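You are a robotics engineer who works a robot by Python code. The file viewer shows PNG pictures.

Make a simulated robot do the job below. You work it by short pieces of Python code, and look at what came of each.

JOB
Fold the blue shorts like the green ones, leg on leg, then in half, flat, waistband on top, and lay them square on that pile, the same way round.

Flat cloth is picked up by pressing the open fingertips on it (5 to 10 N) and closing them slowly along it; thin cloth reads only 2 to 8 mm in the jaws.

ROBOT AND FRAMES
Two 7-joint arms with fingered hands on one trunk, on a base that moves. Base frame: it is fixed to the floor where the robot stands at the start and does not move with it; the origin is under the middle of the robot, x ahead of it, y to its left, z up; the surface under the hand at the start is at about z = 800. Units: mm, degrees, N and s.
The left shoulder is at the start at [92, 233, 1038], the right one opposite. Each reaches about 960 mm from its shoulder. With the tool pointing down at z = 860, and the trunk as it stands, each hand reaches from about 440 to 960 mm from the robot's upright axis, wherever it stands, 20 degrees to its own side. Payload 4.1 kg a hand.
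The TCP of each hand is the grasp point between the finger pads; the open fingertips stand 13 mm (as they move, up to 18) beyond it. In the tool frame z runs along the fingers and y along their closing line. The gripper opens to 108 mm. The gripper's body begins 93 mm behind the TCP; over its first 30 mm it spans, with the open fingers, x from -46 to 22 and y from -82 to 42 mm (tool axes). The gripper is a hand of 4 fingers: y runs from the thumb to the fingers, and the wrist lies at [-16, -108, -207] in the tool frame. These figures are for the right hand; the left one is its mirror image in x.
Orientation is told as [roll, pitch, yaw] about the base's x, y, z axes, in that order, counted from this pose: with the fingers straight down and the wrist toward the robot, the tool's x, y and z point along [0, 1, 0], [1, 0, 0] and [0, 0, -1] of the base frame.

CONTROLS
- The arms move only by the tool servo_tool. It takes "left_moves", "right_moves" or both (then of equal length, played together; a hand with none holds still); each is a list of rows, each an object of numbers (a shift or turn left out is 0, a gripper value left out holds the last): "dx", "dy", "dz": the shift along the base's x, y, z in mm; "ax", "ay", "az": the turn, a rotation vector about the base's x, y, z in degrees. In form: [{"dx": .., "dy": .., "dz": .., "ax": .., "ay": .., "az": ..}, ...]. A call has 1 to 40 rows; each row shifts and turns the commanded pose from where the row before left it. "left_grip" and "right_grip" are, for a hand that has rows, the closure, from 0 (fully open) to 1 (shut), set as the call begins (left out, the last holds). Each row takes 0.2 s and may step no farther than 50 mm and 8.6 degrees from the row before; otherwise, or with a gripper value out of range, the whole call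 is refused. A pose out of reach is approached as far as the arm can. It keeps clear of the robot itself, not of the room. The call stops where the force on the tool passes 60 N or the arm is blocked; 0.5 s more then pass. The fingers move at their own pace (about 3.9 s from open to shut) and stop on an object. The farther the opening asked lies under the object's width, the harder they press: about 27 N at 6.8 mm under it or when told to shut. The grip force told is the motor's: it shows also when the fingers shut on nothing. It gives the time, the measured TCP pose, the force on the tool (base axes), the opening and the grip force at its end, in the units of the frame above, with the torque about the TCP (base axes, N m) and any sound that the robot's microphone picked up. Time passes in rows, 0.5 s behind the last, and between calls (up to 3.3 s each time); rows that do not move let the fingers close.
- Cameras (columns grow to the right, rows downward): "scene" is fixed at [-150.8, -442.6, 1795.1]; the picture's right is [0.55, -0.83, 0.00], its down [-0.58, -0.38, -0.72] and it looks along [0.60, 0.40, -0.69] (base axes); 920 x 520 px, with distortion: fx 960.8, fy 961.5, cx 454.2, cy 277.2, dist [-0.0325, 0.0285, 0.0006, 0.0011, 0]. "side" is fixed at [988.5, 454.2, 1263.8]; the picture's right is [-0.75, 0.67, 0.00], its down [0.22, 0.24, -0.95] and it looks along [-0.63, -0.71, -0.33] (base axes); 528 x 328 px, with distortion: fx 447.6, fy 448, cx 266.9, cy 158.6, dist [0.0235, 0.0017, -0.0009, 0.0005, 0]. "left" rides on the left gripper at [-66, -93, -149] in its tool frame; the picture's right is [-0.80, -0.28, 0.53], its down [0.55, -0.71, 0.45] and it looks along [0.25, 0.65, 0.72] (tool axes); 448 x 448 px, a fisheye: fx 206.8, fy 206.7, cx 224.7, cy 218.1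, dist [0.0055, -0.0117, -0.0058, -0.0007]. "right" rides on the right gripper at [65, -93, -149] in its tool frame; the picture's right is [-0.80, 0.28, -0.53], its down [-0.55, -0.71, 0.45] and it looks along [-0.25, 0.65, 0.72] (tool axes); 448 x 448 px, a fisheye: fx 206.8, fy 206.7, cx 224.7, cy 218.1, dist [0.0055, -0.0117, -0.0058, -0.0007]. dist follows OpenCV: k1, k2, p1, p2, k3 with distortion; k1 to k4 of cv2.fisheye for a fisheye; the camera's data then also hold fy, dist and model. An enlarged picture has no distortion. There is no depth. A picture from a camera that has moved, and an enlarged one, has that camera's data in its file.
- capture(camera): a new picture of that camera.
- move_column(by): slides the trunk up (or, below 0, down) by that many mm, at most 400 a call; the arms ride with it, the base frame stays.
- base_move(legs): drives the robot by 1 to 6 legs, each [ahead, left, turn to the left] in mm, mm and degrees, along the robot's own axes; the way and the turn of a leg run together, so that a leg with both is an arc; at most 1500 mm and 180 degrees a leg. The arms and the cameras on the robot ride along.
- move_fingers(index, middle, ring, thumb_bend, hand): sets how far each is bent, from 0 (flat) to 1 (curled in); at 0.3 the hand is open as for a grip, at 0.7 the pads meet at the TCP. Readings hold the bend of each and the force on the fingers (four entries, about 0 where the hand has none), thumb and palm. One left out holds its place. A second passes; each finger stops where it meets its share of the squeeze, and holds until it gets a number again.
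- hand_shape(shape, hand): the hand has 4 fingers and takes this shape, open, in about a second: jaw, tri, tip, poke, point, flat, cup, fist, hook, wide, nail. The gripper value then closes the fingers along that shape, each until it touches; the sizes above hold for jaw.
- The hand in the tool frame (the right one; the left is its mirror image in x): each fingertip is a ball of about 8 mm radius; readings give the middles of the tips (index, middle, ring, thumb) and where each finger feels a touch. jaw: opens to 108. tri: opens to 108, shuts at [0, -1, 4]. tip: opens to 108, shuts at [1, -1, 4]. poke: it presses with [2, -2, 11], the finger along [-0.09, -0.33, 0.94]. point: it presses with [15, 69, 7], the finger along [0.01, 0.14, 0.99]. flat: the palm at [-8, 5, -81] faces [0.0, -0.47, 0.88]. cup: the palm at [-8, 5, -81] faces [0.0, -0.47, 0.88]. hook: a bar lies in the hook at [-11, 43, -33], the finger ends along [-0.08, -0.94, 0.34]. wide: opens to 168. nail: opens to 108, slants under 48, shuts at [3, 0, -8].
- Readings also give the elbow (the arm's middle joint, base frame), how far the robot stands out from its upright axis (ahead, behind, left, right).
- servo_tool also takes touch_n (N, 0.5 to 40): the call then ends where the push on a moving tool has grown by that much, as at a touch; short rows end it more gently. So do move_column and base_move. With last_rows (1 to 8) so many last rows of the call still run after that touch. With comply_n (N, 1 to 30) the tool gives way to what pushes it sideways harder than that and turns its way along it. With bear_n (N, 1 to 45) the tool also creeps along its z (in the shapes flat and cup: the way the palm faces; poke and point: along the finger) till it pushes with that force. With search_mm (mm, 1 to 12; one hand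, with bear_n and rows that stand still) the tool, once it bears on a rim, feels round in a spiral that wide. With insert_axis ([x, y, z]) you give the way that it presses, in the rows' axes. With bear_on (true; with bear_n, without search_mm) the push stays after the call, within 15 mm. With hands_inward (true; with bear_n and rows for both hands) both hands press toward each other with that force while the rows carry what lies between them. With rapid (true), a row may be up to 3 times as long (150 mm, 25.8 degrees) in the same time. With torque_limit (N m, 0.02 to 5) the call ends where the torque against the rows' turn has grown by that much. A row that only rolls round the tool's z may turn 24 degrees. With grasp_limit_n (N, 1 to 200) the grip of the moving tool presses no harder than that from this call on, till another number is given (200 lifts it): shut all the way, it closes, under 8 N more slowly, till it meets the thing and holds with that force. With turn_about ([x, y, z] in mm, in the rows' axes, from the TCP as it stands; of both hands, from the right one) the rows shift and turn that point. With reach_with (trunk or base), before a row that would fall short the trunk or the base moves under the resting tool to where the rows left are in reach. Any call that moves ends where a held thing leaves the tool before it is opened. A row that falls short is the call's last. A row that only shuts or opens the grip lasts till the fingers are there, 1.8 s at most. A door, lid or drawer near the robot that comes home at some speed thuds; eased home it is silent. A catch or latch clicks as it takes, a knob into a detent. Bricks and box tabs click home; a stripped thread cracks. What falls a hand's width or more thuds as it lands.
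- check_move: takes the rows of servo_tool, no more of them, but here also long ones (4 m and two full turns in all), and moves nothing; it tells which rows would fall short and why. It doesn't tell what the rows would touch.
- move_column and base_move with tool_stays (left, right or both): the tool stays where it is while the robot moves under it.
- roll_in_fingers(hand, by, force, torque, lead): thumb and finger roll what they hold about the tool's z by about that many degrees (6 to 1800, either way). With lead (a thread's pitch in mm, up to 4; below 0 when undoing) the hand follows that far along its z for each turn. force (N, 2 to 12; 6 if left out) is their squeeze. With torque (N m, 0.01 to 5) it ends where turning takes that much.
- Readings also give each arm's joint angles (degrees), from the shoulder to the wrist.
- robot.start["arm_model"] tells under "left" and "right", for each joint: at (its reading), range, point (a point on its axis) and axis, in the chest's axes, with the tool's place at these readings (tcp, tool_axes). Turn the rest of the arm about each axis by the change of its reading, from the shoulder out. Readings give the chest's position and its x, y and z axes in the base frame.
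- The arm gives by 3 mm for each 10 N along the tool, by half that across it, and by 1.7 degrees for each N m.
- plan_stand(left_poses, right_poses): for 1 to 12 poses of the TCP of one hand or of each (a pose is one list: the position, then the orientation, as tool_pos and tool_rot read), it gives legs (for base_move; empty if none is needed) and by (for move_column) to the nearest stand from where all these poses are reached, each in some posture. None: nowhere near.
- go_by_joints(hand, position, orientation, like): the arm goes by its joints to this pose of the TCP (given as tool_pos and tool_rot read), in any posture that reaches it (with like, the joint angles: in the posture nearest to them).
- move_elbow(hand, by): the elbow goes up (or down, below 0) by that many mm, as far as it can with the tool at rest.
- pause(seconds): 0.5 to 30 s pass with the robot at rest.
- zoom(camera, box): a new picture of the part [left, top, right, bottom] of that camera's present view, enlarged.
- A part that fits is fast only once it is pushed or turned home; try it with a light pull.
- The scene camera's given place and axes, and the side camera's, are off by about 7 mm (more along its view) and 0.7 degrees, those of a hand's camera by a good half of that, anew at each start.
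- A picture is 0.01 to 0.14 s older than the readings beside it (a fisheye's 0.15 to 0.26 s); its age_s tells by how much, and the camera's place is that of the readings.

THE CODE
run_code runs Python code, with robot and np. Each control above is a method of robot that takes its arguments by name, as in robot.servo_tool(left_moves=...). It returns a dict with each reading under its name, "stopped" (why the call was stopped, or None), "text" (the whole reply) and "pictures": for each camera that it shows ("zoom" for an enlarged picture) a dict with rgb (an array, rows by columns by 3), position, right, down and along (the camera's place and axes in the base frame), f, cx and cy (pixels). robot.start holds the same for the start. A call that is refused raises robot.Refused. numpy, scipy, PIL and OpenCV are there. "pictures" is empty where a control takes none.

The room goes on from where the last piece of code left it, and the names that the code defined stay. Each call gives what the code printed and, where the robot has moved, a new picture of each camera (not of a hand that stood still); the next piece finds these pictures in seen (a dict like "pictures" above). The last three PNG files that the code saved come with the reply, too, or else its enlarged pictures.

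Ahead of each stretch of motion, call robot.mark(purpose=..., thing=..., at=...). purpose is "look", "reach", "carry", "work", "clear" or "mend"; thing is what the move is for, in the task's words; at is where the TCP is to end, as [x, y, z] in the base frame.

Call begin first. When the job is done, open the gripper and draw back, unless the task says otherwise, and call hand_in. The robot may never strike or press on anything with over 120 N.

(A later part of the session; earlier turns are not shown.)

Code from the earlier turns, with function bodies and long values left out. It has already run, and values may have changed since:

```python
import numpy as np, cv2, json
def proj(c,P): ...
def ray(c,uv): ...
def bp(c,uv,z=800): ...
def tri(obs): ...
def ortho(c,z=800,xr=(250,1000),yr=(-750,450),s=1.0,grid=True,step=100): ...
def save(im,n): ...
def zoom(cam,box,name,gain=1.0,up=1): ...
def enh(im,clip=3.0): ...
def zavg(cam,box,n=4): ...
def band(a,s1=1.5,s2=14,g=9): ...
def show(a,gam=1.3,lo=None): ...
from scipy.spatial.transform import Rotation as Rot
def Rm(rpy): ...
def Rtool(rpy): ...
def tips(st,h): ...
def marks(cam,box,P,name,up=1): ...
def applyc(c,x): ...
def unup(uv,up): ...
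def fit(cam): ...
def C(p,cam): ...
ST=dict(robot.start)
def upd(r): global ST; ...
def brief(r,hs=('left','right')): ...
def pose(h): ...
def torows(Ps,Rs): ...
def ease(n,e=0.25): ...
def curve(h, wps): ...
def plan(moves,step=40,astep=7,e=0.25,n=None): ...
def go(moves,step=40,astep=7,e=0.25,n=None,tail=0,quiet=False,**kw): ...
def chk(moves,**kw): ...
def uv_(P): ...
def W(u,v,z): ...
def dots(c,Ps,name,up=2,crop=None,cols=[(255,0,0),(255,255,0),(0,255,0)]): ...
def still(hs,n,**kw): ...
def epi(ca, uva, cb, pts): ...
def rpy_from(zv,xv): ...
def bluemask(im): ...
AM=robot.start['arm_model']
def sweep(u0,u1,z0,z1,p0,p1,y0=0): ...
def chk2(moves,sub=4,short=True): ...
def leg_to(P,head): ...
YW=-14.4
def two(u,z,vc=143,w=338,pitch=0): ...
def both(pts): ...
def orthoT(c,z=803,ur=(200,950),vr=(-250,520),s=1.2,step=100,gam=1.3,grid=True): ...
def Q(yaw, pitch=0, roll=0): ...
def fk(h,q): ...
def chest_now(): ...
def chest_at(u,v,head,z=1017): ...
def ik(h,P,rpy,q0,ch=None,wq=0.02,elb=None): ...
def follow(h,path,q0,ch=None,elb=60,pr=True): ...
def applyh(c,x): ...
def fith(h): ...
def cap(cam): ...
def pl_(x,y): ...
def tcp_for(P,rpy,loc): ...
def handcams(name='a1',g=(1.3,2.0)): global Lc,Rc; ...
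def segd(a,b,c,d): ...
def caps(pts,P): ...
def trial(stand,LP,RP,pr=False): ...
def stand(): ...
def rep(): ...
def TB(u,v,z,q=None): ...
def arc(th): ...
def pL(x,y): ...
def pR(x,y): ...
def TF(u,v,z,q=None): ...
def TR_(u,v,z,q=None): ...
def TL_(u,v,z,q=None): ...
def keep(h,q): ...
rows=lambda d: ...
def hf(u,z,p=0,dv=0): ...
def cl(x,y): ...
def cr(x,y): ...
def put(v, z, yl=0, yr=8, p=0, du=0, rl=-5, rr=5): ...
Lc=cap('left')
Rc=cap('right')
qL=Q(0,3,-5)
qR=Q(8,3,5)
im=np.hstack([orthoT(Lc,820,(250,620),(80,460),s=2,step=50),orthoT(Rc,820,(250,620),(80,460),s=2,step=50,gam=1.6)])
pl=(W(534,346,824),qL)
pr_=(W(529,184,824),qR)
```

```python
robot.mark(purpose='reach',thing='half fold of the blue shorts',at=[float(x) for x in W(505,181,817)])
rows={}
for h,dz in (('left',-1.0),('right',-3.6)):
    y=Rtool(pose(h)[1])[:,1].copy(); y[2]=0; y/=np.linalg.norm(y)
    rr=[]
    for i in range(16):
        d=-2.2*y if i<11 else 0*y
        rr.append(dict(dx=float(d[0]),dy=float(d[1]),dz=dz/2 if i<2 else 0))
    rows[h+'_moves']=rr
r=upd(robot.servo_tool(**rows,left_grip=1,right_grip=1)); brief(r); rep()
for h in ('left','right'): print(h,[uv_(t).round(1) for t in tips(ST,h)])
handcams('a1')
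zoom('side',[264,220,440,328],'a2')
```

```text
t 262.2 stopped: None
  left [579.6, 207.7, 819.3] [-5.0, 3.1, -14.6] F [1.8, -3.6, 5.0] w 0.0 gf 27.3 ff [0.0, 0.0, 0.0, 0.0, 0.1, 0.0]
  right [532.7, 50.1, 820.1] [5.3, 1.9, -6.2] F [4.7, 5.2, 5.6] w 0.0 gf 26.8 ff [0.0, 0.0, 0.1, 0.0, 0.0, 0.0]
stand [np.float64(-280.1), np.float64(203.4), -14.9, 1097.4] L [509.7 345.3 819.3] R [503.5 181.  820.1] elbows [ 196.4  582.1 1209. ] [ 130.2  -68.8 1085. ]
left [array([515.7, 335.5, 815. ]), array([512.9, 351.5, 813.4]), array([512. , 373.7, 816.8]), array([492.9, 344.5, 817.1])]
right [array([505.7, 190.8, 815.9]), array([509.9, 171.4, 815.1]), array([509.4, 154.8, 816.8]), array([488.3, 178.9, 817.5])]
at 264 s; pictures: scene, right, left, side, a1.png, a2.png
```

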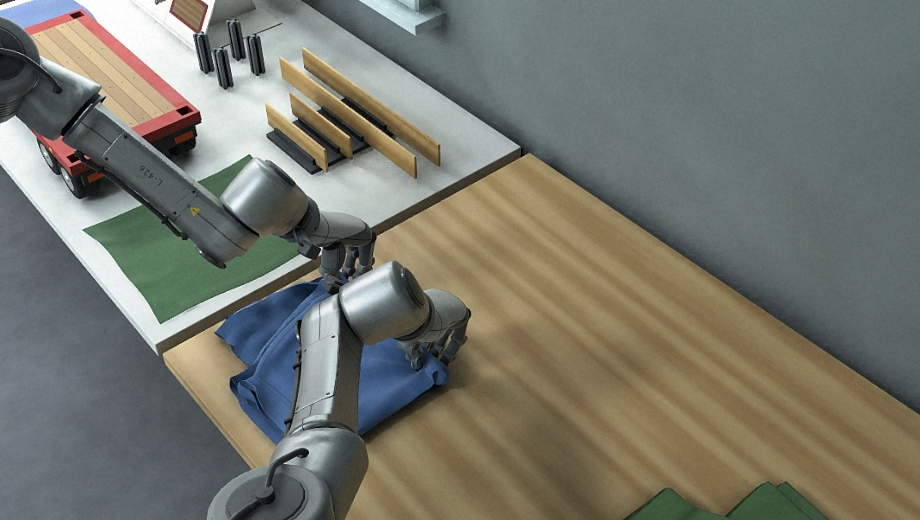

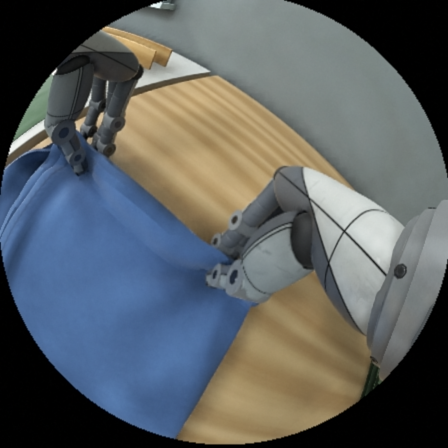

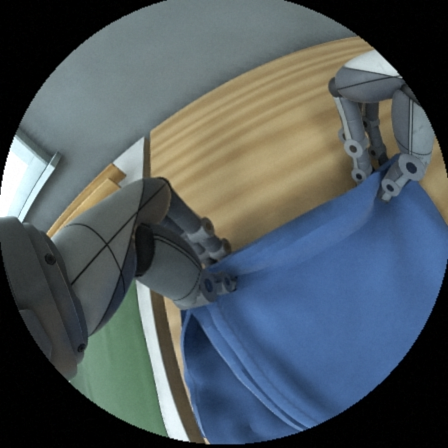

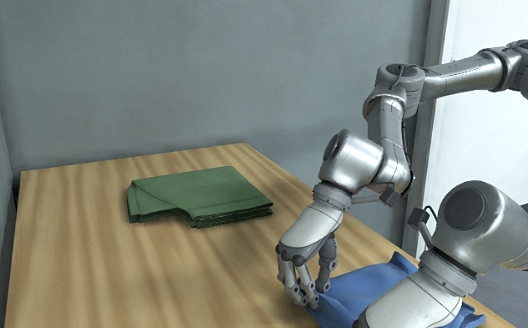

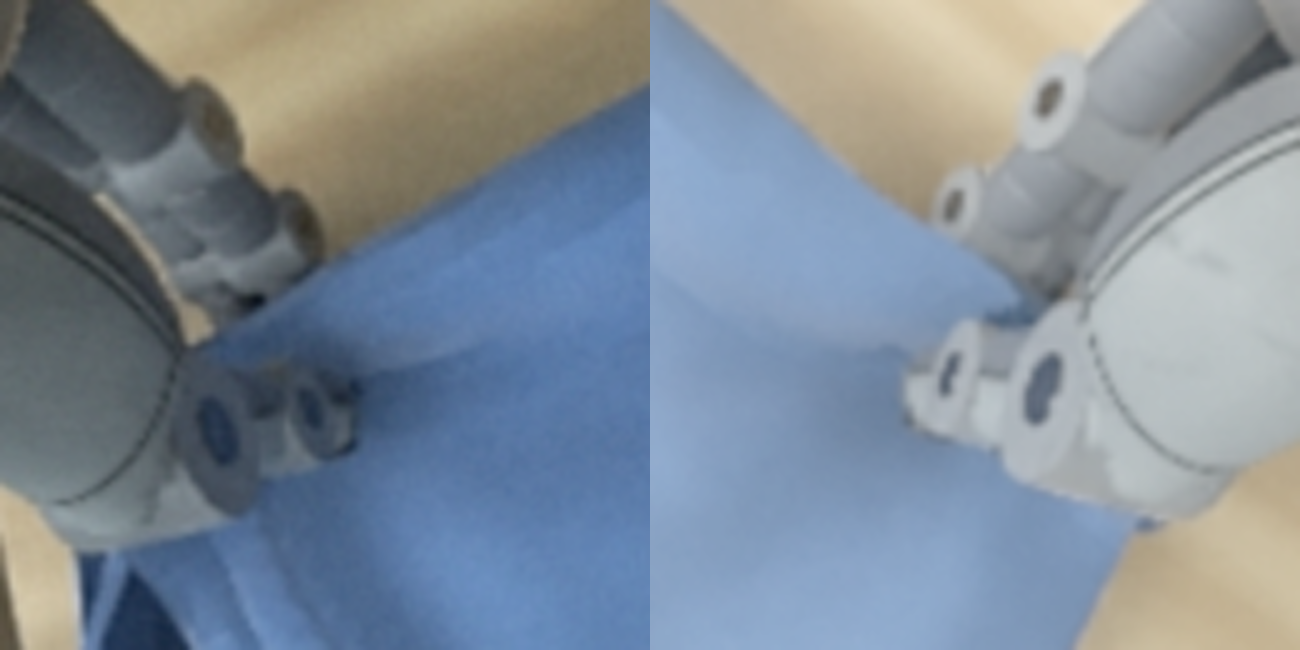

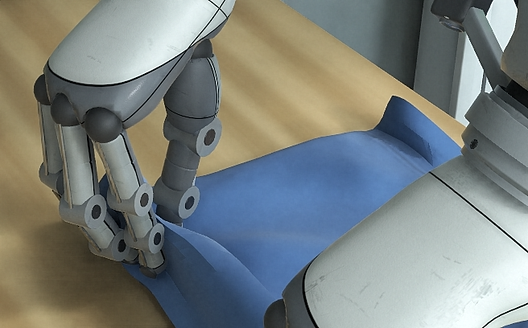

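```python
qL0=Q(0,0,-5); qR0=Q(8,0,5)
a=(W(525,346,930),qL0); b=(W(519,180,930),qR0)
robot.mark(purpose='carry',thing='folded blue shorts',at=[float(x) for x in b[0]])
r=go({'left':[(W(512,346,850),qL),a],'right':[(W(506,180.5,850),qR),b]},step=16,tail=1); rep()
handcams('a1')
zoom('side',[264,150,528,328],'a2')
zoom('scene',[200,200,520,460],'a0',gain=1.3)
```

```text
t 266.2 stopped: None
  left [594.5, 205.8, 927.2] [-4.8, 0.1, -14.4] F [-0.9, -3.1, -0.8] w 0.0 gf 27.0 ff [0.1, 0.0, 0.1, 0.1, 0.0, 0.0]
  right [547.3, 45.5, 926.3] [5.0, -0.3, -6.3] F [8.9, 3.9, 2.0] w 0.0 gf 26.6 ff [0.0, 0.1, 0.0, 0.1, 0.0, 0.0]
stand [np.float64(-280.0), np.float64(203.5), -14.9, 1096.9] L [524.6 347.2 927.2] R [518.8 180.2 926.3] elbows [ 170.6  590.  1265. ] [ 130.7  -70.7 1144. ]
at 267 s; pictures: scene, right, left, side, a1.png, a2.png, a0.png
```

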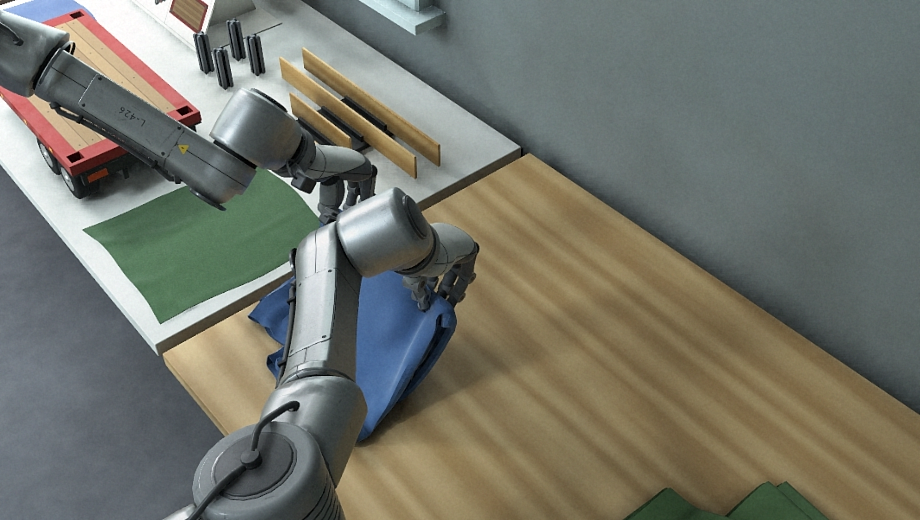

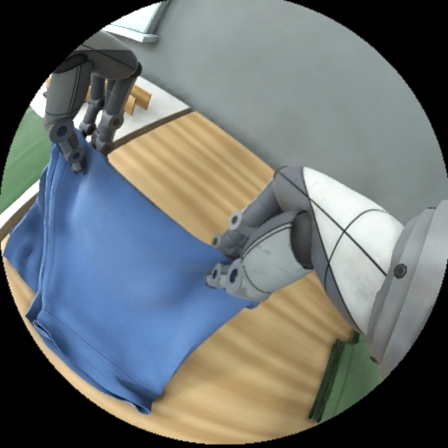

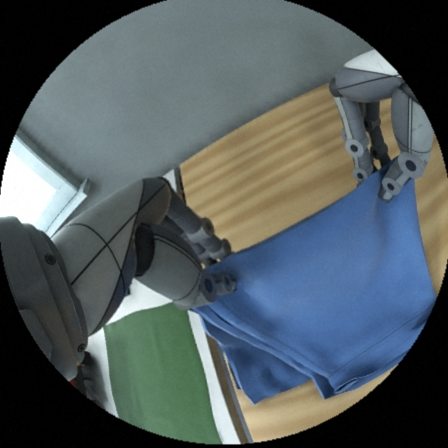

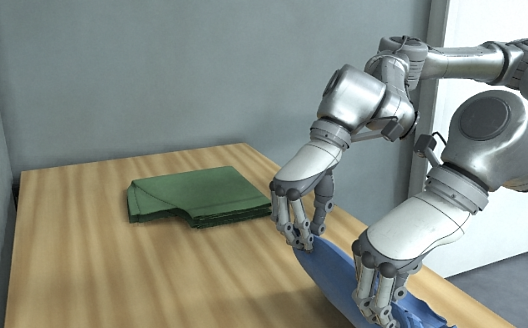

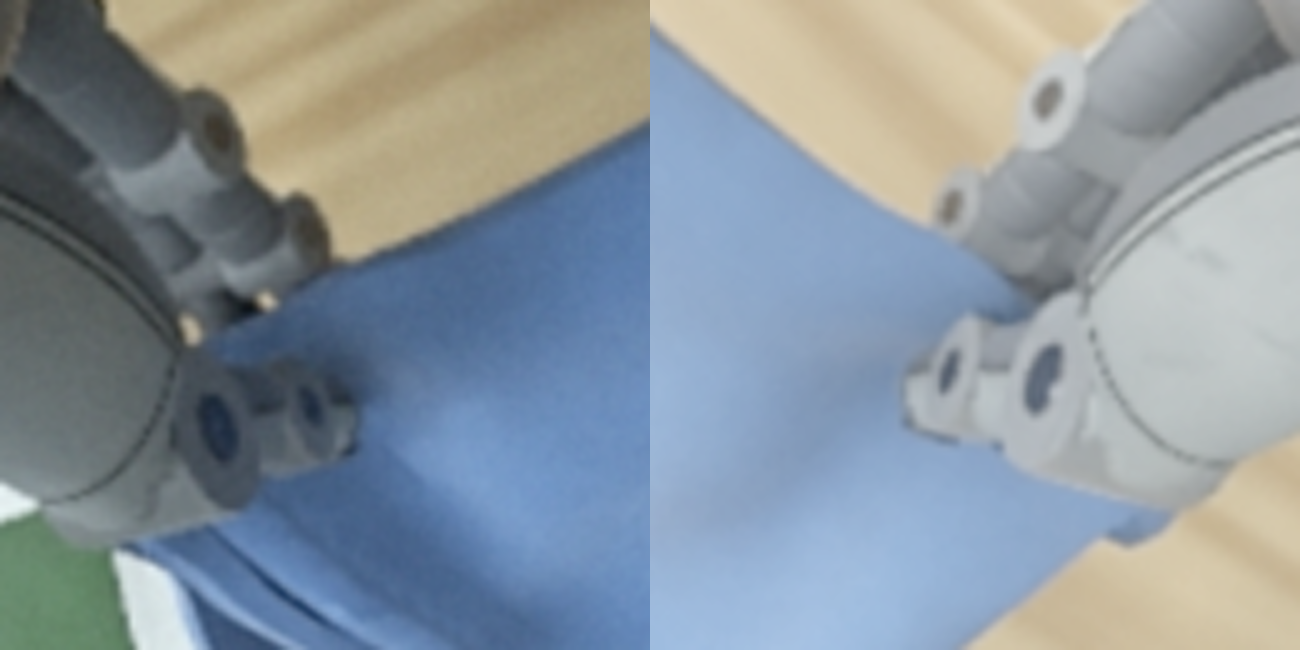

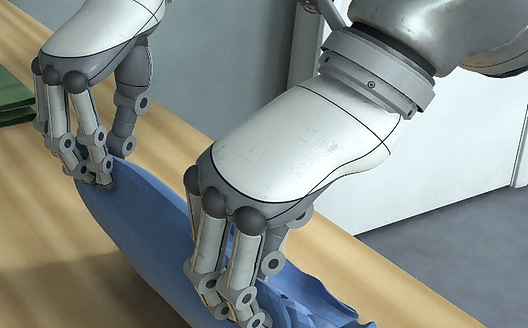

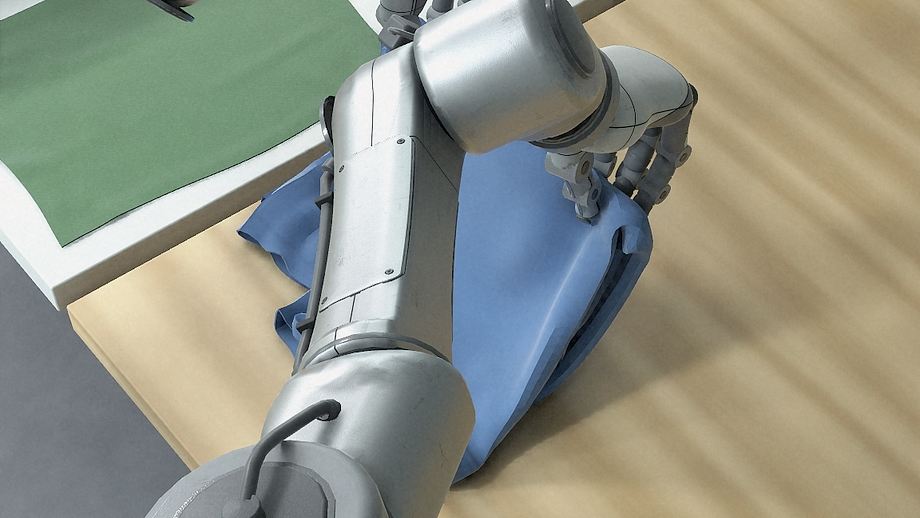

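```python
print({k:v for k,v in ST.items() if 'stand' in k or 'out' in k or 'robot' in k})
print([ (np.round(x)) for x in AM['left']['range']]); print([ (np.round(x)) for x in AM['right']['range']])
HALF=83.0
def pair(u,v,z,a,p=0,yl=0,yr=8,rl=-5,rr=5):
    T=Rot.from_euler('z',a,degrees=True)
    f=lambda q:(T*Rot.from_euler('xyz',q,degrees=True)).as_euler('xyz',degrees=True)
    d=HALF*np.array([-np.sin(np.radians(a)),np.cos(np.radians(a))])
    return (W(u+d[0],v+d[1],z),f(Q(yl,p,rl))),(W(u-d[0],v-d[1],z),f(Q(yr,p,rr)))
def simseq(seq,sub=3):
    qa=np.array(ST['left_joint angles'],float); qb=np.array(ST['right_joint angles'],float)
    prev=None
    for st,pa in seq:
        cur=np.r_[st,pa]
        for t in ([1] if prev is None else np.linspace(0,1,sub+1)[1:]):
            x=cur if prev is None else prev+(cur-prev)*t
            ch=chest_at(*x[:4]); L,R=pair(*x[4:])
            qa,ea,pa_=ik('left',L[0],L[1],qa,ch,elb=60); qb,eb,pb_=ik('right',R[0],R[1],qb,ch,elb=60)
        cl=min(segd(a,b,c,d)-r1-r2 for a,b,r1 in caps(pa_,L[0]) for c,d,r2 in caps(pb_,R[0]))
        print(st,pa,'\n   L',np.round(qa).astype(int),'e%.0f'%ea,'elb',uv_(pa_[3]).round(),' R',np.round(qb).astype(int),'e%.0f'%eb,'elb',uv_(pb_[3]).round(),'clear %.0f'%cl)
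        prev=cur
s0=[-280,203.5,-14.9,1097]
simseq([(s0,[522,263,927,-2,0]),(s0,[510,255,1030,-15,0]),(s0,[480,230,1110,-45,0]),([-40,40,-18,1097],[480,230,1110,-45,0]),([0,70,-57,1097],[521,-115,1110,-84,0]),([0,70,-57,1097],[521,-250,960,-90,0]),([0,70,-57,1097],[521,-389,853,-90,10])])
```

```text
{'robot x, y, heading': [-220.6, 266.7, -29.3], 'stands out': [830.0, 290.0, 580.0, 310.0], "left joints allow a turn about the tool's z of": [20.0, -60.0], "right joints allow a turn about the tool's z of": [40.0, -40.0]}
[array([-66., 170.]), array([-23., 147.]), array([-147.,  147.]), array([  2., 144.]), array([-164.,  164.]), array([-115.,  115.]), array([-172.,  172.])]
[array([-66., 170.]), array([-23., 147.]), array([-147.,  147.]), array([  2., 144.]), array([-164.,  164.]), array([-115.,  115.]), array([-172.,  172.])]
[-280, 203.5, -14.9, 1097] [522, 263, 927, -2, 0] 
   L [ 84  72 -89 102  63 -54  75] e0 elb [ 178.  625. 1180.]  R [ 98  12 -88  59  75 -51  58] e0 elb [ 131.  -61. 1154.] clear 76
[-280, 203.5, -14.9, 1097] [510, 255, 1030, -15, 0] 
   L [ 77  70 -61  95  75 -68  47] e0 elb [ 185.  619. 1160.]  R [ 97  14 -68  67  61 -76  69] e0 elb [ 130.  -75. 1162.] clear 76
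[-280, 203.5, -14.9, 1097] [480, 230, 1110, -45, 0] 
   L [ 81  57 -43  75  88 -81   6] e0 elb [ 223.  548. 1161.]  R [  97    7  -52   72   47 -112   93] e0 elb [ 131.  -36. 1161.] clear 76
[-40, 40, -18, 1097] [480, 230, 1110, -45, 0] 
   L [ 14  94  23 122 109 -81  16] e0 elb [ 267.  590. 1143.]  R [ 121    3  -62   99   86 -114  139] e0 elb [ 317. -132. 1285.] clear 76
[0, 70, -57, 1097] [521, -115, 1110, -84, 0] 
   L [ 13  96  22 122 110 -78  16] e0 elb [ 581.  308. 1159.]  R [ 120    4  -62  100   86 -114  139] e0 elb [ 166. -294. 1285.] clear 76
[0, 70, -57, 1097] [521, -250, 960, -90, 0] 
   L [ 56  87 -48 119  92 -55  17] e0 elb [ 621.  201. 1144.]  R [  99    8  -75  106   67 -112  139] e0 elb [ 143. -385. 1158.] clear 76
[0, 70, -57, 1097] [521, -389, 853, -90, 10] 
   L [ 82  63 -87  93  94 -48  14] e0 elb [ 614.   16. 1151.]  R [ 96  21 -92  98  67 -80 128] e0 elb [  78. -444. 1154.] clear 76
at 267 s; pictures: none, as the robot has not moved
```

```python
for cz in (1200,1260):
    s0=[-280,203.5,-14.9,1097]; s1=[-280,203.5,-14.9,cz]; dz=cz-1097
    simseq([(s0,[522,263,927,-2,0]),(s1,[522,263,927+dz,-2,0]),(s1,[490,225,1110,-40,0]),([-40,40,-18,cz],[490,225,1110,-40,0]),([0,70,-57,cz],[521,-115,1110,-79,0]),([0,70,-57,cz],[521,-130,1070,-90,0]),([0,70,-57,cz],[521,-250,960,-90,0]),([0,70,-57,cz],[521,-389,853,-90,10]),([0,70,-57,cz],[521,-420,850,-90,20])])
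    print()
```

```text
[-280, 203.5, -14.9, 1097] [522, 263, 927, -2, 0] 
   L [ 84  72 -89 102  63 -54  75] e0 elb [ 178.  625. 1180.]  R [ 98  12 -88  59  75 -51  58] e0 elb [ 131.  -61. 1154.] clear 76
[-280, 203.5, -14.9, 1200] [522, 263, 1030, -2, 0] 
   L [ 78  72 -81 102  61 -58  73] e0 elb [ 179.  629. 1260.]  R [ 99  12 -89  59  76 -50  58] e0 elb [ 131.  -61. 1260.] clear 76
[-280, 203.5, -14.9, 1200] [490, 225, 1110, -40, 0] 
   L [ 80  64 -64  84  91 -61  15] e0 elb [ 207.  583. 1261.]  R [ 96  15 -72  80  58 -94 101] e0 elb [ 129.  -86. 1263.] clear 76
[-40, 40, -18, 1200] [490, 225, 1110, -40, 0] 
   L [ 76 116 -71 133 104 -45  16] e0 elb [ 206.  586. 1345.]  R [ 106   -1  -68  105   70 -114  137] e0 elb [ 350. -150. 1288.] clear 76
[0, 70, -57, 1200] [521, -115, 1110, -79, 0] 
   L [ 149  121 -140  134   94  -57   19] e0 elb [ 546.  348. 1278.]  R [ 106    0  -68  107   72 -114  139] e0 elb [ 182. -324. 1293.] clear 76
[0, 70, -57, 1200] [521, -130, 1070, -90, 0] 
   L [ 138  109 -141  129  104  -41    3] e0 elb [ 560.  307. 1339.]  R [ 107   -3  -73  104   76 -114  151] e0 elb [ 193. -307. 1287.] clear 76
[0, 70, -57, 1200] [521, -250, 960, -90, 0] 
   L [ 68  87 -81 120  81 -34  21] e0 elb [ 622.  187. 1264.]  R [100   7 -92 105  65 -97 147] e0 elb [ 152. -375. 1258.] clear 76
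[0, 70, -57, 1200] [521, -389, 853, -90, 10] 
   L [  85   56 -108   88   99  -29   14] e0 elb [ 600.  -26. 1250.]  R [  99   14 -112   93   66  -62  138] e0 elb [ 114. -416. 1256.] clear 76
[0, 70, -57, 1200] [521, -420, 850, -90, 20] 
   L [  90   43 -114   69  121  -40   -2] e0 elb [ 554. -106. 1253.]  R [  98   17 -113   87   78  -52  125] e0 elb [  98. -429. 1259.] clear 76

[-280, 203.5, -14.9, 1097] [522, 263, 927, -2, 0] 
   L [ 84  72 -89 102  63 -54  75] e0 elb [ 178.  625. 1180.]  R [ 98  12 -88  59  75 -51  58] e0 elb [ 131.  -61. 1154.] clear 76
[-280, 203.5, -14.9, 1260] [522, 263, 1090, -2, 0] 
   L [ 78  72 -81 102  61 -58  73] e0 elb [ 179.  629. 1320.]  R [ 99  12 -89  59  76 -50  58] e0 elb [ 131.  -61. 1320.] clear 76
[-280, 203.5, -14.9, 1260] [490, 225, 1110, -40, 0] 
   L [ 80  65 -74  86  92 -51  16] e0 elb [ 205.  588. 1319.]  R [ 97  16 -83  82  60 -86 107] e0 elb [ 128.  -90. 1321.] clear 76
[-40, 40, -18, 1260] [490, 225, 1110, -40, 0] 
   L [ 69 114 -76 136  93 -36  20] e0 elb [ 217.  586. 1400.]  R [ 102   -2  -75  107   66 -110  140] e0 elb [ 354. -151. 1320.] clear 76
[0, 70, -57, 1260] [521, -115, 1110, -79, 0] 
   L [ 142  120 -146  136   86  -46   20] e0 elb [ 545.  349. 1344.]  R [ 102   -2  -75  108   67 -111  142] e0 elb [ 186. -326. 1320.] clear 76
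[0, 70, -57, 1260] [521, -130, 1070, -90, 0] 
   L [ 114  107 -128  131   97  -31    5] e0 elb [ 569.  292. 1397.]  R [ 104   -5  -80  104   72 -110  154] e0 elb [ 197. -306. 1319.] clear 76
[0, 70, -57, 1260] [521, -250, 960, -90, 0] 
   L [ 70  84 -94 117  71 -25  27] e0 elb [ 626.  167. 1315.]  R [ 102    3 -102  103   65  -87  152] e0 elb [ 166. -356. 1318.] clear 76
[0, 70, -57, 1260] [521, -389, 853, -90, 10] 
   L [  86   49 -119   82  107  -19    9] e0 elb [ 582.  -64. 1297.]  R [ 102    6 -126   88   68  -49  145] e0 elb [ 150. -378. 1312.] clear 76
[0, 70, -57, 1260] [521, -420, 850, -90, 20] 
   L [  90   33 -128   59  142  -34  -16] e0 elb [ 521. -147. 1289.]  R [ 102    8 -130   82   84  -36  130] e0 elb [ 141. -388. 1317.] clear 76
at 267 s; pictures: none, as the robot has not moved
```

```python
print(robot.start.get('stands out'), robot.start.get('left_elbow'), robot.start.get('right_elbow'))
print([k for k in robot.start.keys()])
print(robot.start['text'][:2500])
for st in ([-40,150,-55,1170],[-60,190,-55,1170],[-40,150,-65,1170],[-60,150,-45,1170]):
    s0=[-280,203.5,-14.9,1097]
    simseq([(s0,[522,263,927,-2,0]),([-280,203.5,-14.9,st[3]],[500,240,1110,-35,0]),(st,[521,-100,1110,-80,0]),(st,[521,-135,1070,-90,0]),(st,[521,-250,960,-90,0]),(st,[521,-389,853,-90,10]),(st,[521,-420,850,-90,20])])
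    print()
```

```text
[690.0, 290.0, 560.0, 630.0] [361.0, 489.0, 1135.0] [304.0, -548.0, 1096.0]
['stopped', 'text', 'clock', 'left_tool_pos', 'left_tool_rot', 'left_contact_force', 'left_wrist_torque', 'left_gripper_width', 'left_grip_force', 'left_shape', 'left_bend', 'left_finger forces', 'left_fingertips', 'left_joint angles', 'left_elbow', 'right_tool_pos', 'right_tool_rot', 'right_contact_force', 'right_wrist_torque', 'right_gripper_width', 'right_grip_force', 'right_shape', 'right_bend', 'right_finger forces', 'right_fingertips', 'right_joint angles', 'right_elbow', 'trunk travel left (down, up)', 'robot x, y, heading', 'stands out', 'chest position', 'chest axes', 'pictures', 'arm_model']
clock: 0.0
left_tool_pos: [608.8, 192.4, 1073.6]
left_tool_rot: [0.1, 0.1, -0.2]
left_contact_force: [0.0, 0.0, 0.0]
left_wrist_torque: [0.0, 0.0, 0.0]
left_gripper_width: 107.8
left_grip_force: 0.1
left_shape: jaw
left_bend: [0.3, 0.3, 0.3, 0.3]
left_finger forces: [0.1, 0.0, 0.0, 0.0, 0.0, 0.0]
left_fingertips: [[-9.0, 61.3, 3.6], [10.6, 62.2, 4.8], [28.2, 62.9, 0.2], [6.5, -60.8, 1.6]]
left_joint angles: [89.2, 66.2, -49.6, 120.1, 79.2, -97.3, 71.1]
left_elbow: [361.0, 489.0, 1135.0]
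right_tool_pos: [570.0, -293.7, 1059.1]
right_tool_rot: [0.0, 0.2, 0.1]
right_contact_force: [0.0, 0.0, 0.0]
right_wrist_torque: [0.0, 0.0, 0.0]
right_gripper_width: 107.8
right_grip_force: 0.0
right_shape: jaw
right_bend: [0.3, 0.3, 0.3, 0.3]
right_finger forces: [0.1, 0.1, 0.0, 0.0, 0.0, 0.0]
right_fingertips: [[9.2, 61.0, 3.4], [-10.3, 62.0, 3.9], [-27.3, 61.6, 0.0], [-6.7, -61.0, 2.1]]
right_joint angles: [74.0, 75.5, -29.0, 103.2, -100.7, 98.9, -139.6]
right_elbow: [304.0, -548.0, 1096.0]
trunk travel left (down, up): [-524.0, 416.0]
robot x, y, heading: [2.0, -1.4, -0.1]
stands out: [690.0, 290.0, 560.0, 630.0]
chest position: [4.1, -0.5, 1017.5]
chest axes: [[1.0, 0.0, -0.004], [0.0, 1.0, 0.0005], [0.004, -0.0005, 1.0]]
[-280, 203.5, -14.9, 1097] [522, 263, 927, -2, 0] 
   L [ 84  72 -89 102  63 -54  75] e0 elb [ 178.  625. 1180.]  R [ 98  12 -88  59  75 -51  58] e0 elb [ 131.  -61. 1154.] clear 76
[-280, 203.5, -14.9, 1170] [500, 240, 1110, -35, 0] 
   L [ 80  65 -59  83  88 -66  19] e0 elb [ 204.  588. 1233.]  R [ 97  13 -67  74  56 -93  91] e0 elb [ 130.  -69. 1234.] clear 76
[-40, 150, -55, 1170] [521, -100, 1110, -80, 0] 
   L [ 44  95 -25 119  99 -64  18] e0 elb [ 556.  356. 1238.]  R [ 104    4  -66   99   67 -114  127] e0 elb [ 140. -266. 1257.] clear 76
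[-40, 150, -55, 1170] [521, -135, 1070, -90, 0] 
   L [ 56  88 -42 113 101 -60   7] e0 elb [ 574.  308. 1226.]  R [ 102    4  -71   97   69 -114  136] e0 elb [ 141. -266. 1247.] clear 76
[-40, 150, -55, 1170] [521, -250, 960, -90, 0] 
   L [ 75  73 -78 101  93 -42  10] e0 elb [ 587.  193. 1223.]  R [ 98  12 -89  96  63 -94 134] e0 elb [ 101. -320. 1228.] clear 76
[-40, 150, -55, 1170] [521, -389, 853, -90, 10] 
   L [  88   38 -106   53  127  -42  -15] e0 elb [ 504.  -31. 1202.]  R [  98   16 -110   79   74  -60  122] e0 elb [  80. -341. 1224.] clear 76
[-40, 150, -55, 1170] [521, -420, 850, -90, 20] 
   L [ 80  20 -66  21  91 -67 -21] e14 elb [ 428.  -98. 1132.]  R [  98   16 -113   69   93  -51  104] e0 elb [  82. -340. 1226.] clear 76

[-280, 203.5, -14.9, 1097] [522, 263, 927, -2, 0] 
   L [ 84  72 -89 102  63 -54  75] e0 elb [ 178.  625. 1180.]  R [ 98  12 -88  59  75 -51  58] e0 elb [ 131.  -61. 1154.] clear 76
[-280, 203.5, -14.9, 1170] [500, 240, 1110, -35, 0] 
   L [ 80  65 -59  83  88 -66  19] e0 elb [ 204.  588. 1233.]  R [ 97  13 -67  74  56 -93  91] e0 elb [ 130.  -69. 1234.] clear 76
[-60, 190, -55, 1170] [521, -100, 1110, -80, 0] 
   L [ 57  89 -38 113  97 -65  18] e0 elb [ 551.  354. 1234.]  R [  99    4  -63   93   60 -114  119] e0 elb [ 118. -234. 1232.] clear 76
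[-60, 190, -55, 1170] [521, -135, 1070, -90, 0] 
   L [ 65  83 -51 105 100 -61   5] e0 elb [ 563.  305. 1227.]  R [  99    4  -70   91   63 -113  128] e0 elb [ 117. -235. 1229.] clear 76
[-60, 190, -55, 1170] [521, -250, 960, -90, 0] 
   L [ 79  67 -81  90  99 -42   4] e0 elb [ 562.  188. 1224.]  R [ 98  12 -90  89  63 -90 128] e0 elb [  80. -281. 1227.] clear 76
[-60, 190, -55, 1170] [521, -389, 853, -90, 10] 
   L [ 78  22 -62  21  94 -61 -26] e6 elb [ 422.  -46. 1129.]  R [  99   12 -115   67   82  -54  113] e0 elb [  80. -283. 1219.] clear 76
[-60, 190, -55, 1170] [521, -420, 850, -90, 20] 
   L [ 80  19 -67  21  91 -62 -20] e45 elb [ 404.  -60. 1132.]  R [  99    7 -123   49  113  -48   87] e0 elb [  99. -262. 1211.] clear 76

[-280, 203.5, -14.9, 1097] [522, 263, 927, -2, 0] 
   L [ 84  72 -89 102  63 -54  75] e0 elb [ 178.  625. 1180.]  R [ 98  12 -88  59  75 -51  58] e0 elb [ 131.  -61. 1154.] clear 76
[-280, 203.5, -14.9, 1170] [500, 240, 1110, -35, 0] 
   L [ 80  65 -59  83  88 -66  19] e0 elb [ 204.  588. 1233.]  R [ 97  13 -67  74  56 -93  91] e0 elb [ 130.  -69. 1234.] clear 76
[-40, 150, -65, 1170] [521, -100, 1110, -80, 0] 
   L [ 73 118 -67 125 110 -49  11] e0 elb [ 517.  356. 1322.]  R [ 104   -9  -61   90   59 -114  118] e0 elb [ 115. -230. 1230.] clear 76
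[-40, 150, -65, 1170] [521, -135, 1070, -90, 0] 
   L [ 93 109 -91 119 111 -47   1] e0 elb [ 550.  304. 1306.]  R [ 104   -8  -67   87   62 -113  128] e0 elb [ 115. -232. 1229.] clear 76
[-40, 150, -65, 1170] [521, -250, 960, -90, 0] 
   L [ 61  88 -67 108  92 -41  12] e0 elb [ 593.  194. 1225.]  R [102   0 -89  86  64 -89 128] e0 elb [  80. -280. 1227.] clear 76
[-40, 150, -65, 1170] [521, -389, 853, -90, 10] 
   L [  83   57 -102   71  114  -38   -3] e0 elb [ 546.  -20. 1214.]  R [ 103    0 -114   64   85  -54  112] e0 elb [  79. -281. 1218.] clear 76
[-40, 150, -65, 1170] [521, -420, 850, -90, 20] 
   L [  88   39 -116   40  139  -53  -21] e0 elb [ 471. -116. 1197.]  R [ 103   -6 -122   45  116  -49   86] e0 elb [  98. -259. 1205.] clear 76

[-280, 203.5, -14.9, 1097] [522, 263, 927, -2, 0] 
   L [ 84  72 -89 102  63 -54  75] e0 elb [ 178.  625. 1180.]  R [ 98  12 -88  59  75 -51  58] e0 elb [ 131.  -61. 1154.] clear 76
[-280, 203.5, -14.9, 1170] [500, 240, 1110, -35, 0] 
   L [ 80  65 -59  83  88 -66  19] e0 elb [ 204.  588. 1233.]  R [ 97  13 -67  74  56 -93  91] e0 elb [ 130.  -69. 1234.] clear 76
[-60, 150, -45, 1170] [521, -100, 1110, -80, 0] 
   L [ 68  80 -47 110  97 -66  15] e0 elb [ 539.  351. 1231.]  R [ 103   14  -69  103   71 -114  132] e0 elb [ 156. -283. 1273.] clear 76
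[-60, 150, -45, 1170] [521, -135, 1070, -90, 0] 
   L [ 74  73 -58 102 101 -61   2] e0 elb [ 549.  302. 1228.]  R [ 102   13  -74  101   73 -114  142] e0 elb [ 158. -284. 1262.] clear 76
[-60, 150, -45, 1170] [521, -250, 960, -90, 0] 
   L [ 84  57 -83  87 102 -43   0] e0 elb [ 547.  184. 1225.]  R [ 95  22 -89 101  64 -97 138] e0 elb [ 117. -344. 1228.] clear 76
[-60, 150, -45, 1170] [521, -389, 853, -90, 10] 
   L [ 81  13 -62  21  92 -60 -27] e13 elb [ 411.  -42. 1129.]  R [  94   28 -109   86   70  -63  127] e0 elb [  85. -374. 1225.] clear 76
[-60, 150, -45, 1170] [521, -420, 850, -90, 20] 
   L [ 83  11 -69  21  91 -61 -21] e52 elb [ 394.  -56. 1132.]  R [  95   29 -111   78   85  -54  111] e0 elb [  78. -378. 1228.] clear 76
at 267 s; pictures: none, as the robot has not moved
```

```python
cz=1180
for st,mid in (([-30,100,-60,cz],[-90,90,-22,cz]),([-40,110,-64,cz],[-110,110,-25,cz])):
    s0=[-280,203.5,-14.9,1097]; s1=[-280,203.5,-14.9,cz]
    x=np.array([521,-100.])-st[:2]; a=np.radians(mid[2]-st[2]); m=np.array(mid[:2])+np.array([[np.cos(a),-np.sin(a)],[np.sin(a),np.cos(a)]])@x
    ang=-86+mid[2]-st[2]; print('mid',m,ang)
    simseq([(s0,[522,263,927,-2,0]),(s1,[522,263,1010,-2,0]),(s1,[*m,1100,ang,15]),(mid,[*m,1100,ang,15]),(st,[521,-100,1100,-86,15]),(st,[521,-135,1070,-90,15]),(st,[521,-250,960,-90,15]),(st,[521,-389,853,-90,15]),(st,[521,-420,850,-90,20])])
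    print()
```

```text
mid [467.3262203  271.62732218] -48
[-280, 203.5, -14.9, 1097] [522, 263, 927, -2, 0] 
   L [ 84  72 -89 102  63 -54  75] e0 elb [ 178.  625. 1180.]  R [ 98  12 -88  59  75 -51  58] e0 elb [ 131.  -61. 1154.] clear 76
[-280, 203.5, -14.9, 1180] [522, 263, 1010, -2, 0] 
   L [ 78  72 -81 102  61 -58  73] e0 elb [ 179.  629. 1240.]  R [ 99  12 -89  59  76 -50  58] e0 elb [ 131.  -61. 1240.] clear 76
[-280, 203.5, -14.9, 1180] [np.float64(467.32622030243544), np.float64(271.6273221830934), 1100, -48, 15] 
   L [ 83  57 -58  69  96 -84  -2] e0 elb [ 225.  543. 1244.]  R [ 98   9 -64  72  68 -99 106] e0 elb [ 131.  -46. 1243.] clear 76
[-90, 90, -22, 1180] [np.float64(467.32622030243544), np.float64(271.6273221830934), 1100, -48, 15] 
   L [ 27  98  -8 118 108 -79  10] e0 elb [ 266.  607. 1252.]  R [ 102   -5  -59   95   74 -112  133] e0 elb [ 288. -112. 1240.] clear 76
[-30, 100, -60, 1180] [521, -100, 1100, -86, 15] 
   L [ 25  96  -4 118 107 -82  11] e0 elb [ 572.  285. 1238.]  R [ 102   -5  -59   95   74 -111  133] e0 elb [ 143. -292. 1240.] clear 76
[-30, 100, -60, 1180] [521, -135, 1070, -90, 15] 
   L [ 42  93 -26 116 104 -77   8] e0 elb [ 585.  250. 1236.]  R [ 101   -1  -65   96   74 -107  136] e0 elb [ 131. -310. 1239.] clear 76
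[-30, 100, -60, 1180] [521, -250, 960, -90, 15] 
   L [ 69  80 -71 105  95 -59  11] e0 elb [ 602.  140. 1231.]  R [ 99   9 -85  94  73 -85 131] e0 elb [  88. -363. 1238.] clear 76
[-30, 100, -60, 1180] [521, -389, 853, -90, 15] 
   L [  85   54 -104   75  111  -41    0] e0 elb [ 558.  -39. 1227.]  R [ 100    9 -110   79   78  -57  122] e0 elb [  83. -369. 1234.] clear 76
[-30, 100, -60, 1180] [521, -420, 850, -90, 20] 
   L [  90   42 -115   56  131  -46  -13] e0 elb [ 511. -110. 1229.]  R [ 101    9 -113   72   90  -51  111] e0 elb [  84. -367. 1238.] clear 76

mid [458.1361665  299.84808747] -47
[-280, 203.5, -14.9, 1097] [522, 263, 927, -2, 0] 
   L [ 84  72 -89 102  63 -54  75] e0 elb [ 178.  625. 1180.]  R [ 98  12 -88  59  75 -51  58] e0 elb [ 131.  -61. 1154.] clear 76
[-280, 203.5, -14.9, 1180] [522, 263, 1010, -2, 0] 
   L [ 78  72 -81 102  61 -58  73] e0 elb [ 179.  629. 1240.]  R [ 99  12 -89  59  76 -50  58] e0 elb [ 131.  -61. 1240.] clear 76
[-280, 203.5, -14.9, 1180] [np.float64(458.1361664978265), np.float64(299.84808747299485), 1100, -47, 15] 
   L [ 81  62 -57  73  97 -84  -2] e0 elb [ 213.  570. 1244.]  R [ 99   6 -63  71  68 -99 106] e0 elb [ 131.  -26. 1244.] clear 76
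[-110, 110, -25, 1180] [np.float64(458.1361664978265), np.float64(299.84808747299485), 1100, -47, 15] 
   L [ 58 112 -50 118 115 -67   3] e0 elb [ 227.  612. 1323.]  R [ 103   -9  -59   89   71 -109  128] e0 elb [ 254.  -82. 1240.] clear 76
[-40, 110, -64, 1180] [521, -100, 1100, -86, 15] 
   L [ 97 112 -89 119 113 -68   4] e0 elb [ 540.  289. 1318.]  R [ 104   -9  -59   89   72 -109  128] e0 elb [ 122. -268. 1241.] clear 76
[-40, 110, -64, 1180] [521, -135, 1070, -90, 15] 
   L [ 58 104 -51 115 111 -67   3] e0 elb [ 562.  251. 1296.]  R [ 103   -6  -64   89   73 -105  131] e0 elb [ 111. -285. 1239.] clear 76
[-40, 110, -64, 1180] [521, -250, 960, -90, 15] 
   L [ 64  84 -66 105  96 -60   9] e0 elb [ 594.  139. 1230.]  R [101   3 -85  87  74 -82 126] e0 elb [  74. -333. 1237.] clear 76
[-40, 110, -64, 1180] [521, -389, 853, -90, 15] 
   L [  83   59 -103   75  112  -41   -1] e0 elb [ 554.  -40. 1227.]  R [ 102    1 -112   69   86  -54  115] e0 elb [  80. -326. 1231.] clear 76
[-40, 110, -64, 1180] [521, -420, 850, -90, 20] 
   L [  89   47 -115   57  131  -46  -13] e0 elb [ 508. -111. 1229.]  R [ 104   -1 -119   59  105  -47  100] e0 elb [  91. -313. 1233.] clear 76
at 267 s; pictures: none, as the robot has not moved
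```

```python
wp=[pair(500,266,1065,-14,6),pair(467,272,1095,-48,15)]
robot.mark(purpose='carry',thing='folded blue shorts',at=[float(x) for x in wp[-1][1][0]])
r=upd(robot.move_column(by=85)); brief(r)
if chk2(both(wp)):
    r=go(both(wp),step=24,astep=6,tail=1)
rep(); print(ST['left_joint angles'],ST['right_joint angles'])
```

```text
t 269.1 stopped: None
  left [595.5, 205.5, 1010.9] [-4.7, 0.2, -14.5] F [0.1, -3.9, -1.5] w 0.0 gf 26.8 ff [0.0, 0.0, 0.1, 0.0, 0.1, 0.1]
  right [548.1, 44.8, 1009.2] [5.0, -0.3, -6.3] F [1.7, 3.9, -0.4] w 0.0 gf 27.0 ff [0.0, 0.0, 0.0, 0.1, 0.0, 0.0]
every row is in reach
t 273.2 stopped: None
  left [592.6, 187.2, 1096.4] [-5.3, 14.4, -63.7] F [-1.1, -1.0, -1.2] w 0.0 gf 27.3 ff [0.0, 0.1, 0.0, 0.0, 0.0, 0.1]
  right [445.8, 108.3, 1097.3] [7.0, 13.5, -53.2] F [1.7, 2.9, -1.8] w 0.0 gf 26.9 ff [0.0, 0.0, 0.1, 0.0, 0.1, 0.1]
stand [np.float64(-280.0), np.float64(203.5), -14.9, 1181.8] L [ 527.4  328.7 1096.4] R [ 404.9  215.8 1097.3] elbows [ 201.1  535.8 1344. ] [ 118.2  -54.3 1311. ]
[104.1, 61.6, -99.6, 70.6, 122.9, -64.4, -8.5] [107.9, 13.9, -79.6, 75.8, 83.1, -87.4, 110.9]
at 273 s; pictures: scene, right, left, side
```

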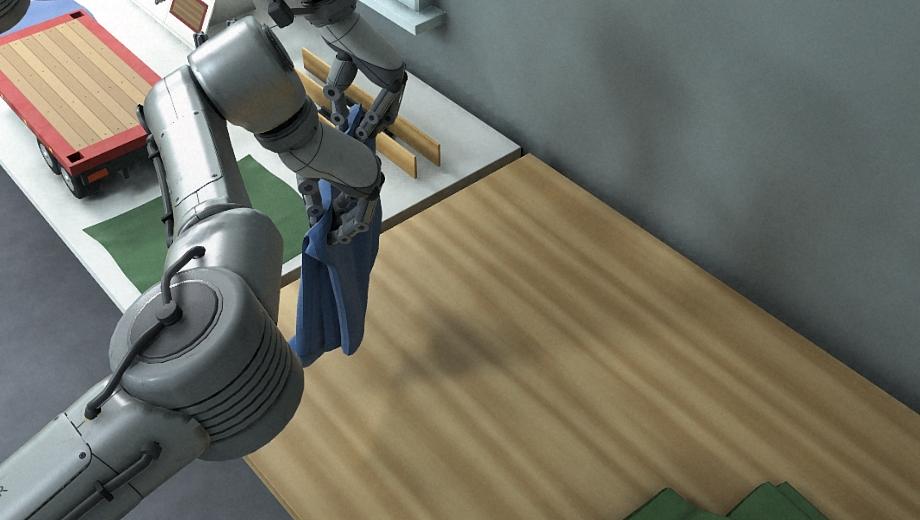

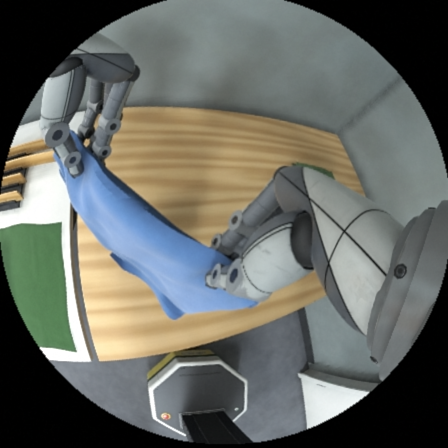

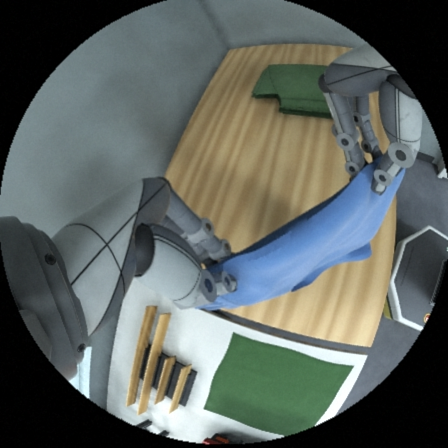

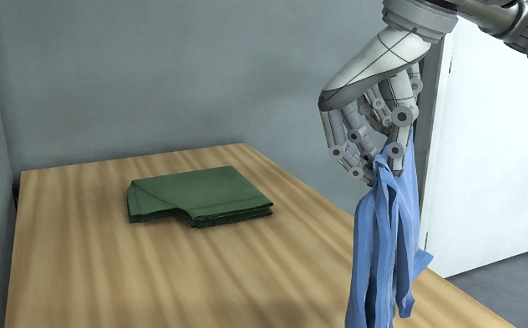

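```python
zoom('side',[300,110,528,328],'a0')
robot.mark(purpose='carry',thing='folded blue shorts',at=[float(x) for x in pair(521,-100,1095,-86,15)[1][0]])
l1=leg_to(W(-90,90,0),YW-22); print(l1)
r=upd(robot.base_move(legs=[l1],tool_stays='both')); brief(r); rep(); print(ST['left_joint angles'],ST['right_joint angles'])
if not r['stopped']:
    l2=leg_to(W(-30,100,0),YW-60); print(l2)
    r=upd(robot.base_move(legs=[l2])); brief(r); rep(); print(ST['left_joint angles'],ST['right_joint angles'])
```

```text
[216.2752026550192, -47.52966212535575, -7.099999999999998]
t 284.0 stopped: None
  left [593.4, 184.5, 1097.1] [-5.3, 14.7, -64.0] F [-0.6, 0.7, -0.6] w 0.0 gf 27.1 ff [0.0, 0.1, 0.0, 0.1, 0.0, 0.1]
  right [446.9, 106.7, 1097.7] [7.3, 13.7, -53.1] F [3.3, 0.8, -0.1] w 0.0 gf 27.2 ff [0.0, 0.0, 0.0, 0.1, 0.0, 0.1]
stand [np.float64(-88.9), np.float64(89.5), -22.2, 1182.4] L [ 528.9  326.3 1097.1] R [ 406.3  214.5 1097.7] elbows [ 243.4  596.3 1327. ] [ 265.9 -122.7 1344. ]
[114.8, 108.1, -106.5, 121.0, 111.5, -65.8, 5.5] [117.4, 3.1, -72.9, 96.8, 88.7, -92.3, 137.7]
[38.14524614203213, 47.445100707827095, -37.800000000000004]
t 287.1 stopped: None
  left [563.4, -236.4, 1097.1] [-5.3, 14.7, -101.5] F [-0.4, 0.9, -1.2] w 0.0 gf 26.3 ff [0.0, 0.0, 0.0, 0.1, 0.0, 0.0]
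  right [399.8, -208.9, 1097.7] [7.3, 13.7, -90.6] F [3.2, 0.9, -2.0] w 0.0 gf 27.5 ff [0.0, 0.1, 0.0, 0.1, 0.1, 0.0]
stand [np.float64(-30.3), np.float64(102.6), -60.0, 1182.4] L [ 604.5  -88.9 1097.1] R [ 439.2 -102.9 1097.7] elbows [ 541.6  299.1 1327. ] [ 122.6 -284.4 1344. ]
[114.8, 108.1, -106.5, 121.0, 111.5, -65.8, 5.6] [117.4, 3.1, -72.9, 96.9, 88.7, -92.3, 137.7]
at 287 s; pictures: scene, right, left, side, a0.png
```

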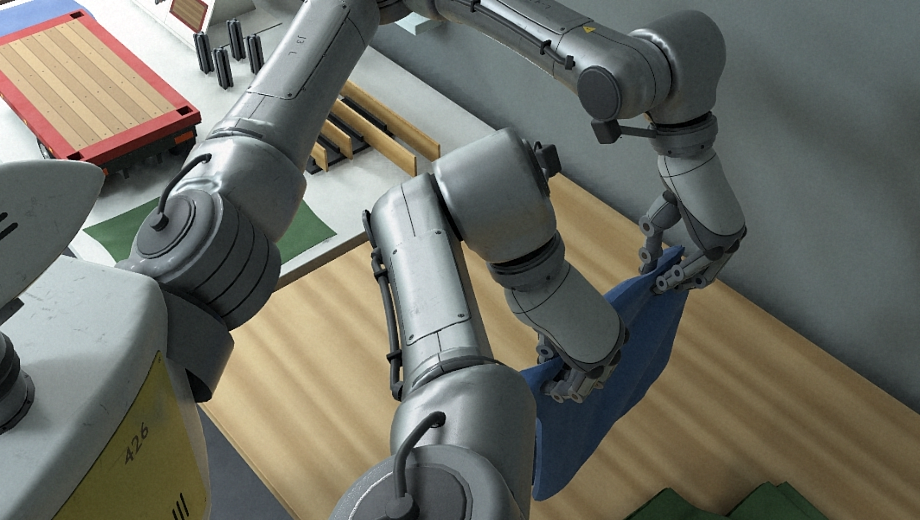

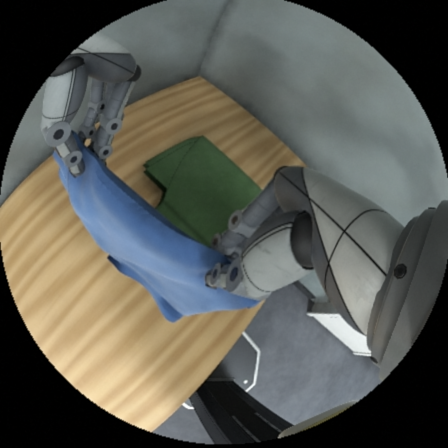

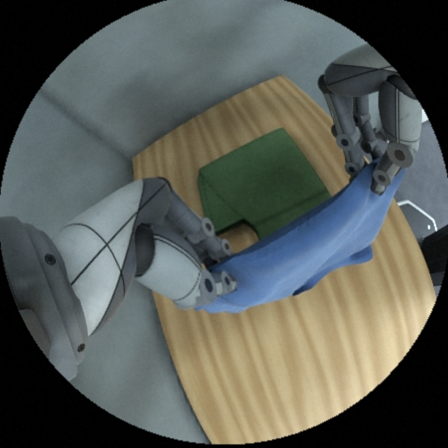

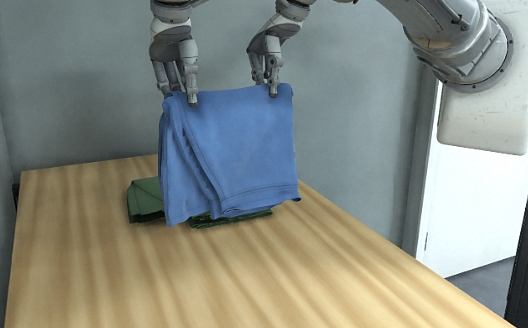

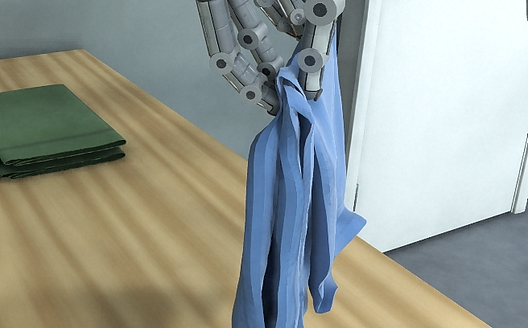

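```python
p=zavg('side',[100,70,360,250],3); zs=C(p,'side')
save(cv2.resize(show(p['avg'],1.3),None,fx=2.5,fy=2.5,interpolation=cv2.INTER_CUBIC),'a0')
Lc=cap('left'); Rc=cap('right')
save(np.hstack([orthoT(Lc,829,(300,760),(-500,-40),s=1.6,step=50,gam=1.8),orthoT(Rc,829,(300,760),(-500,-40),s=1.6,step=50,gam=1.8)]),'a1')
print(p['rgb'].shape)
for h in ('left','right'): print(h,[uv_(t).round(1) for t in tips(ST,h)])
```

```text
(328, 528, 3)
left [array([ 595.6,  -92.3, 1092.2]), array([ 612.8,  -90.7, 1089.4]), array([ 632.9,  -89. , 1094.1]), array([ 602.7,  -72. , 1098.3])]
right [array([ 449.7, -101.3, 1094.7]), array([ 433.4, -106.9, 1090.2]), array([ 412.8, -109.1, 1093.8]), array([ 435.8,  -85.9, 1096.1])]
at 292 s; pictures: a0.png, a1.png
```

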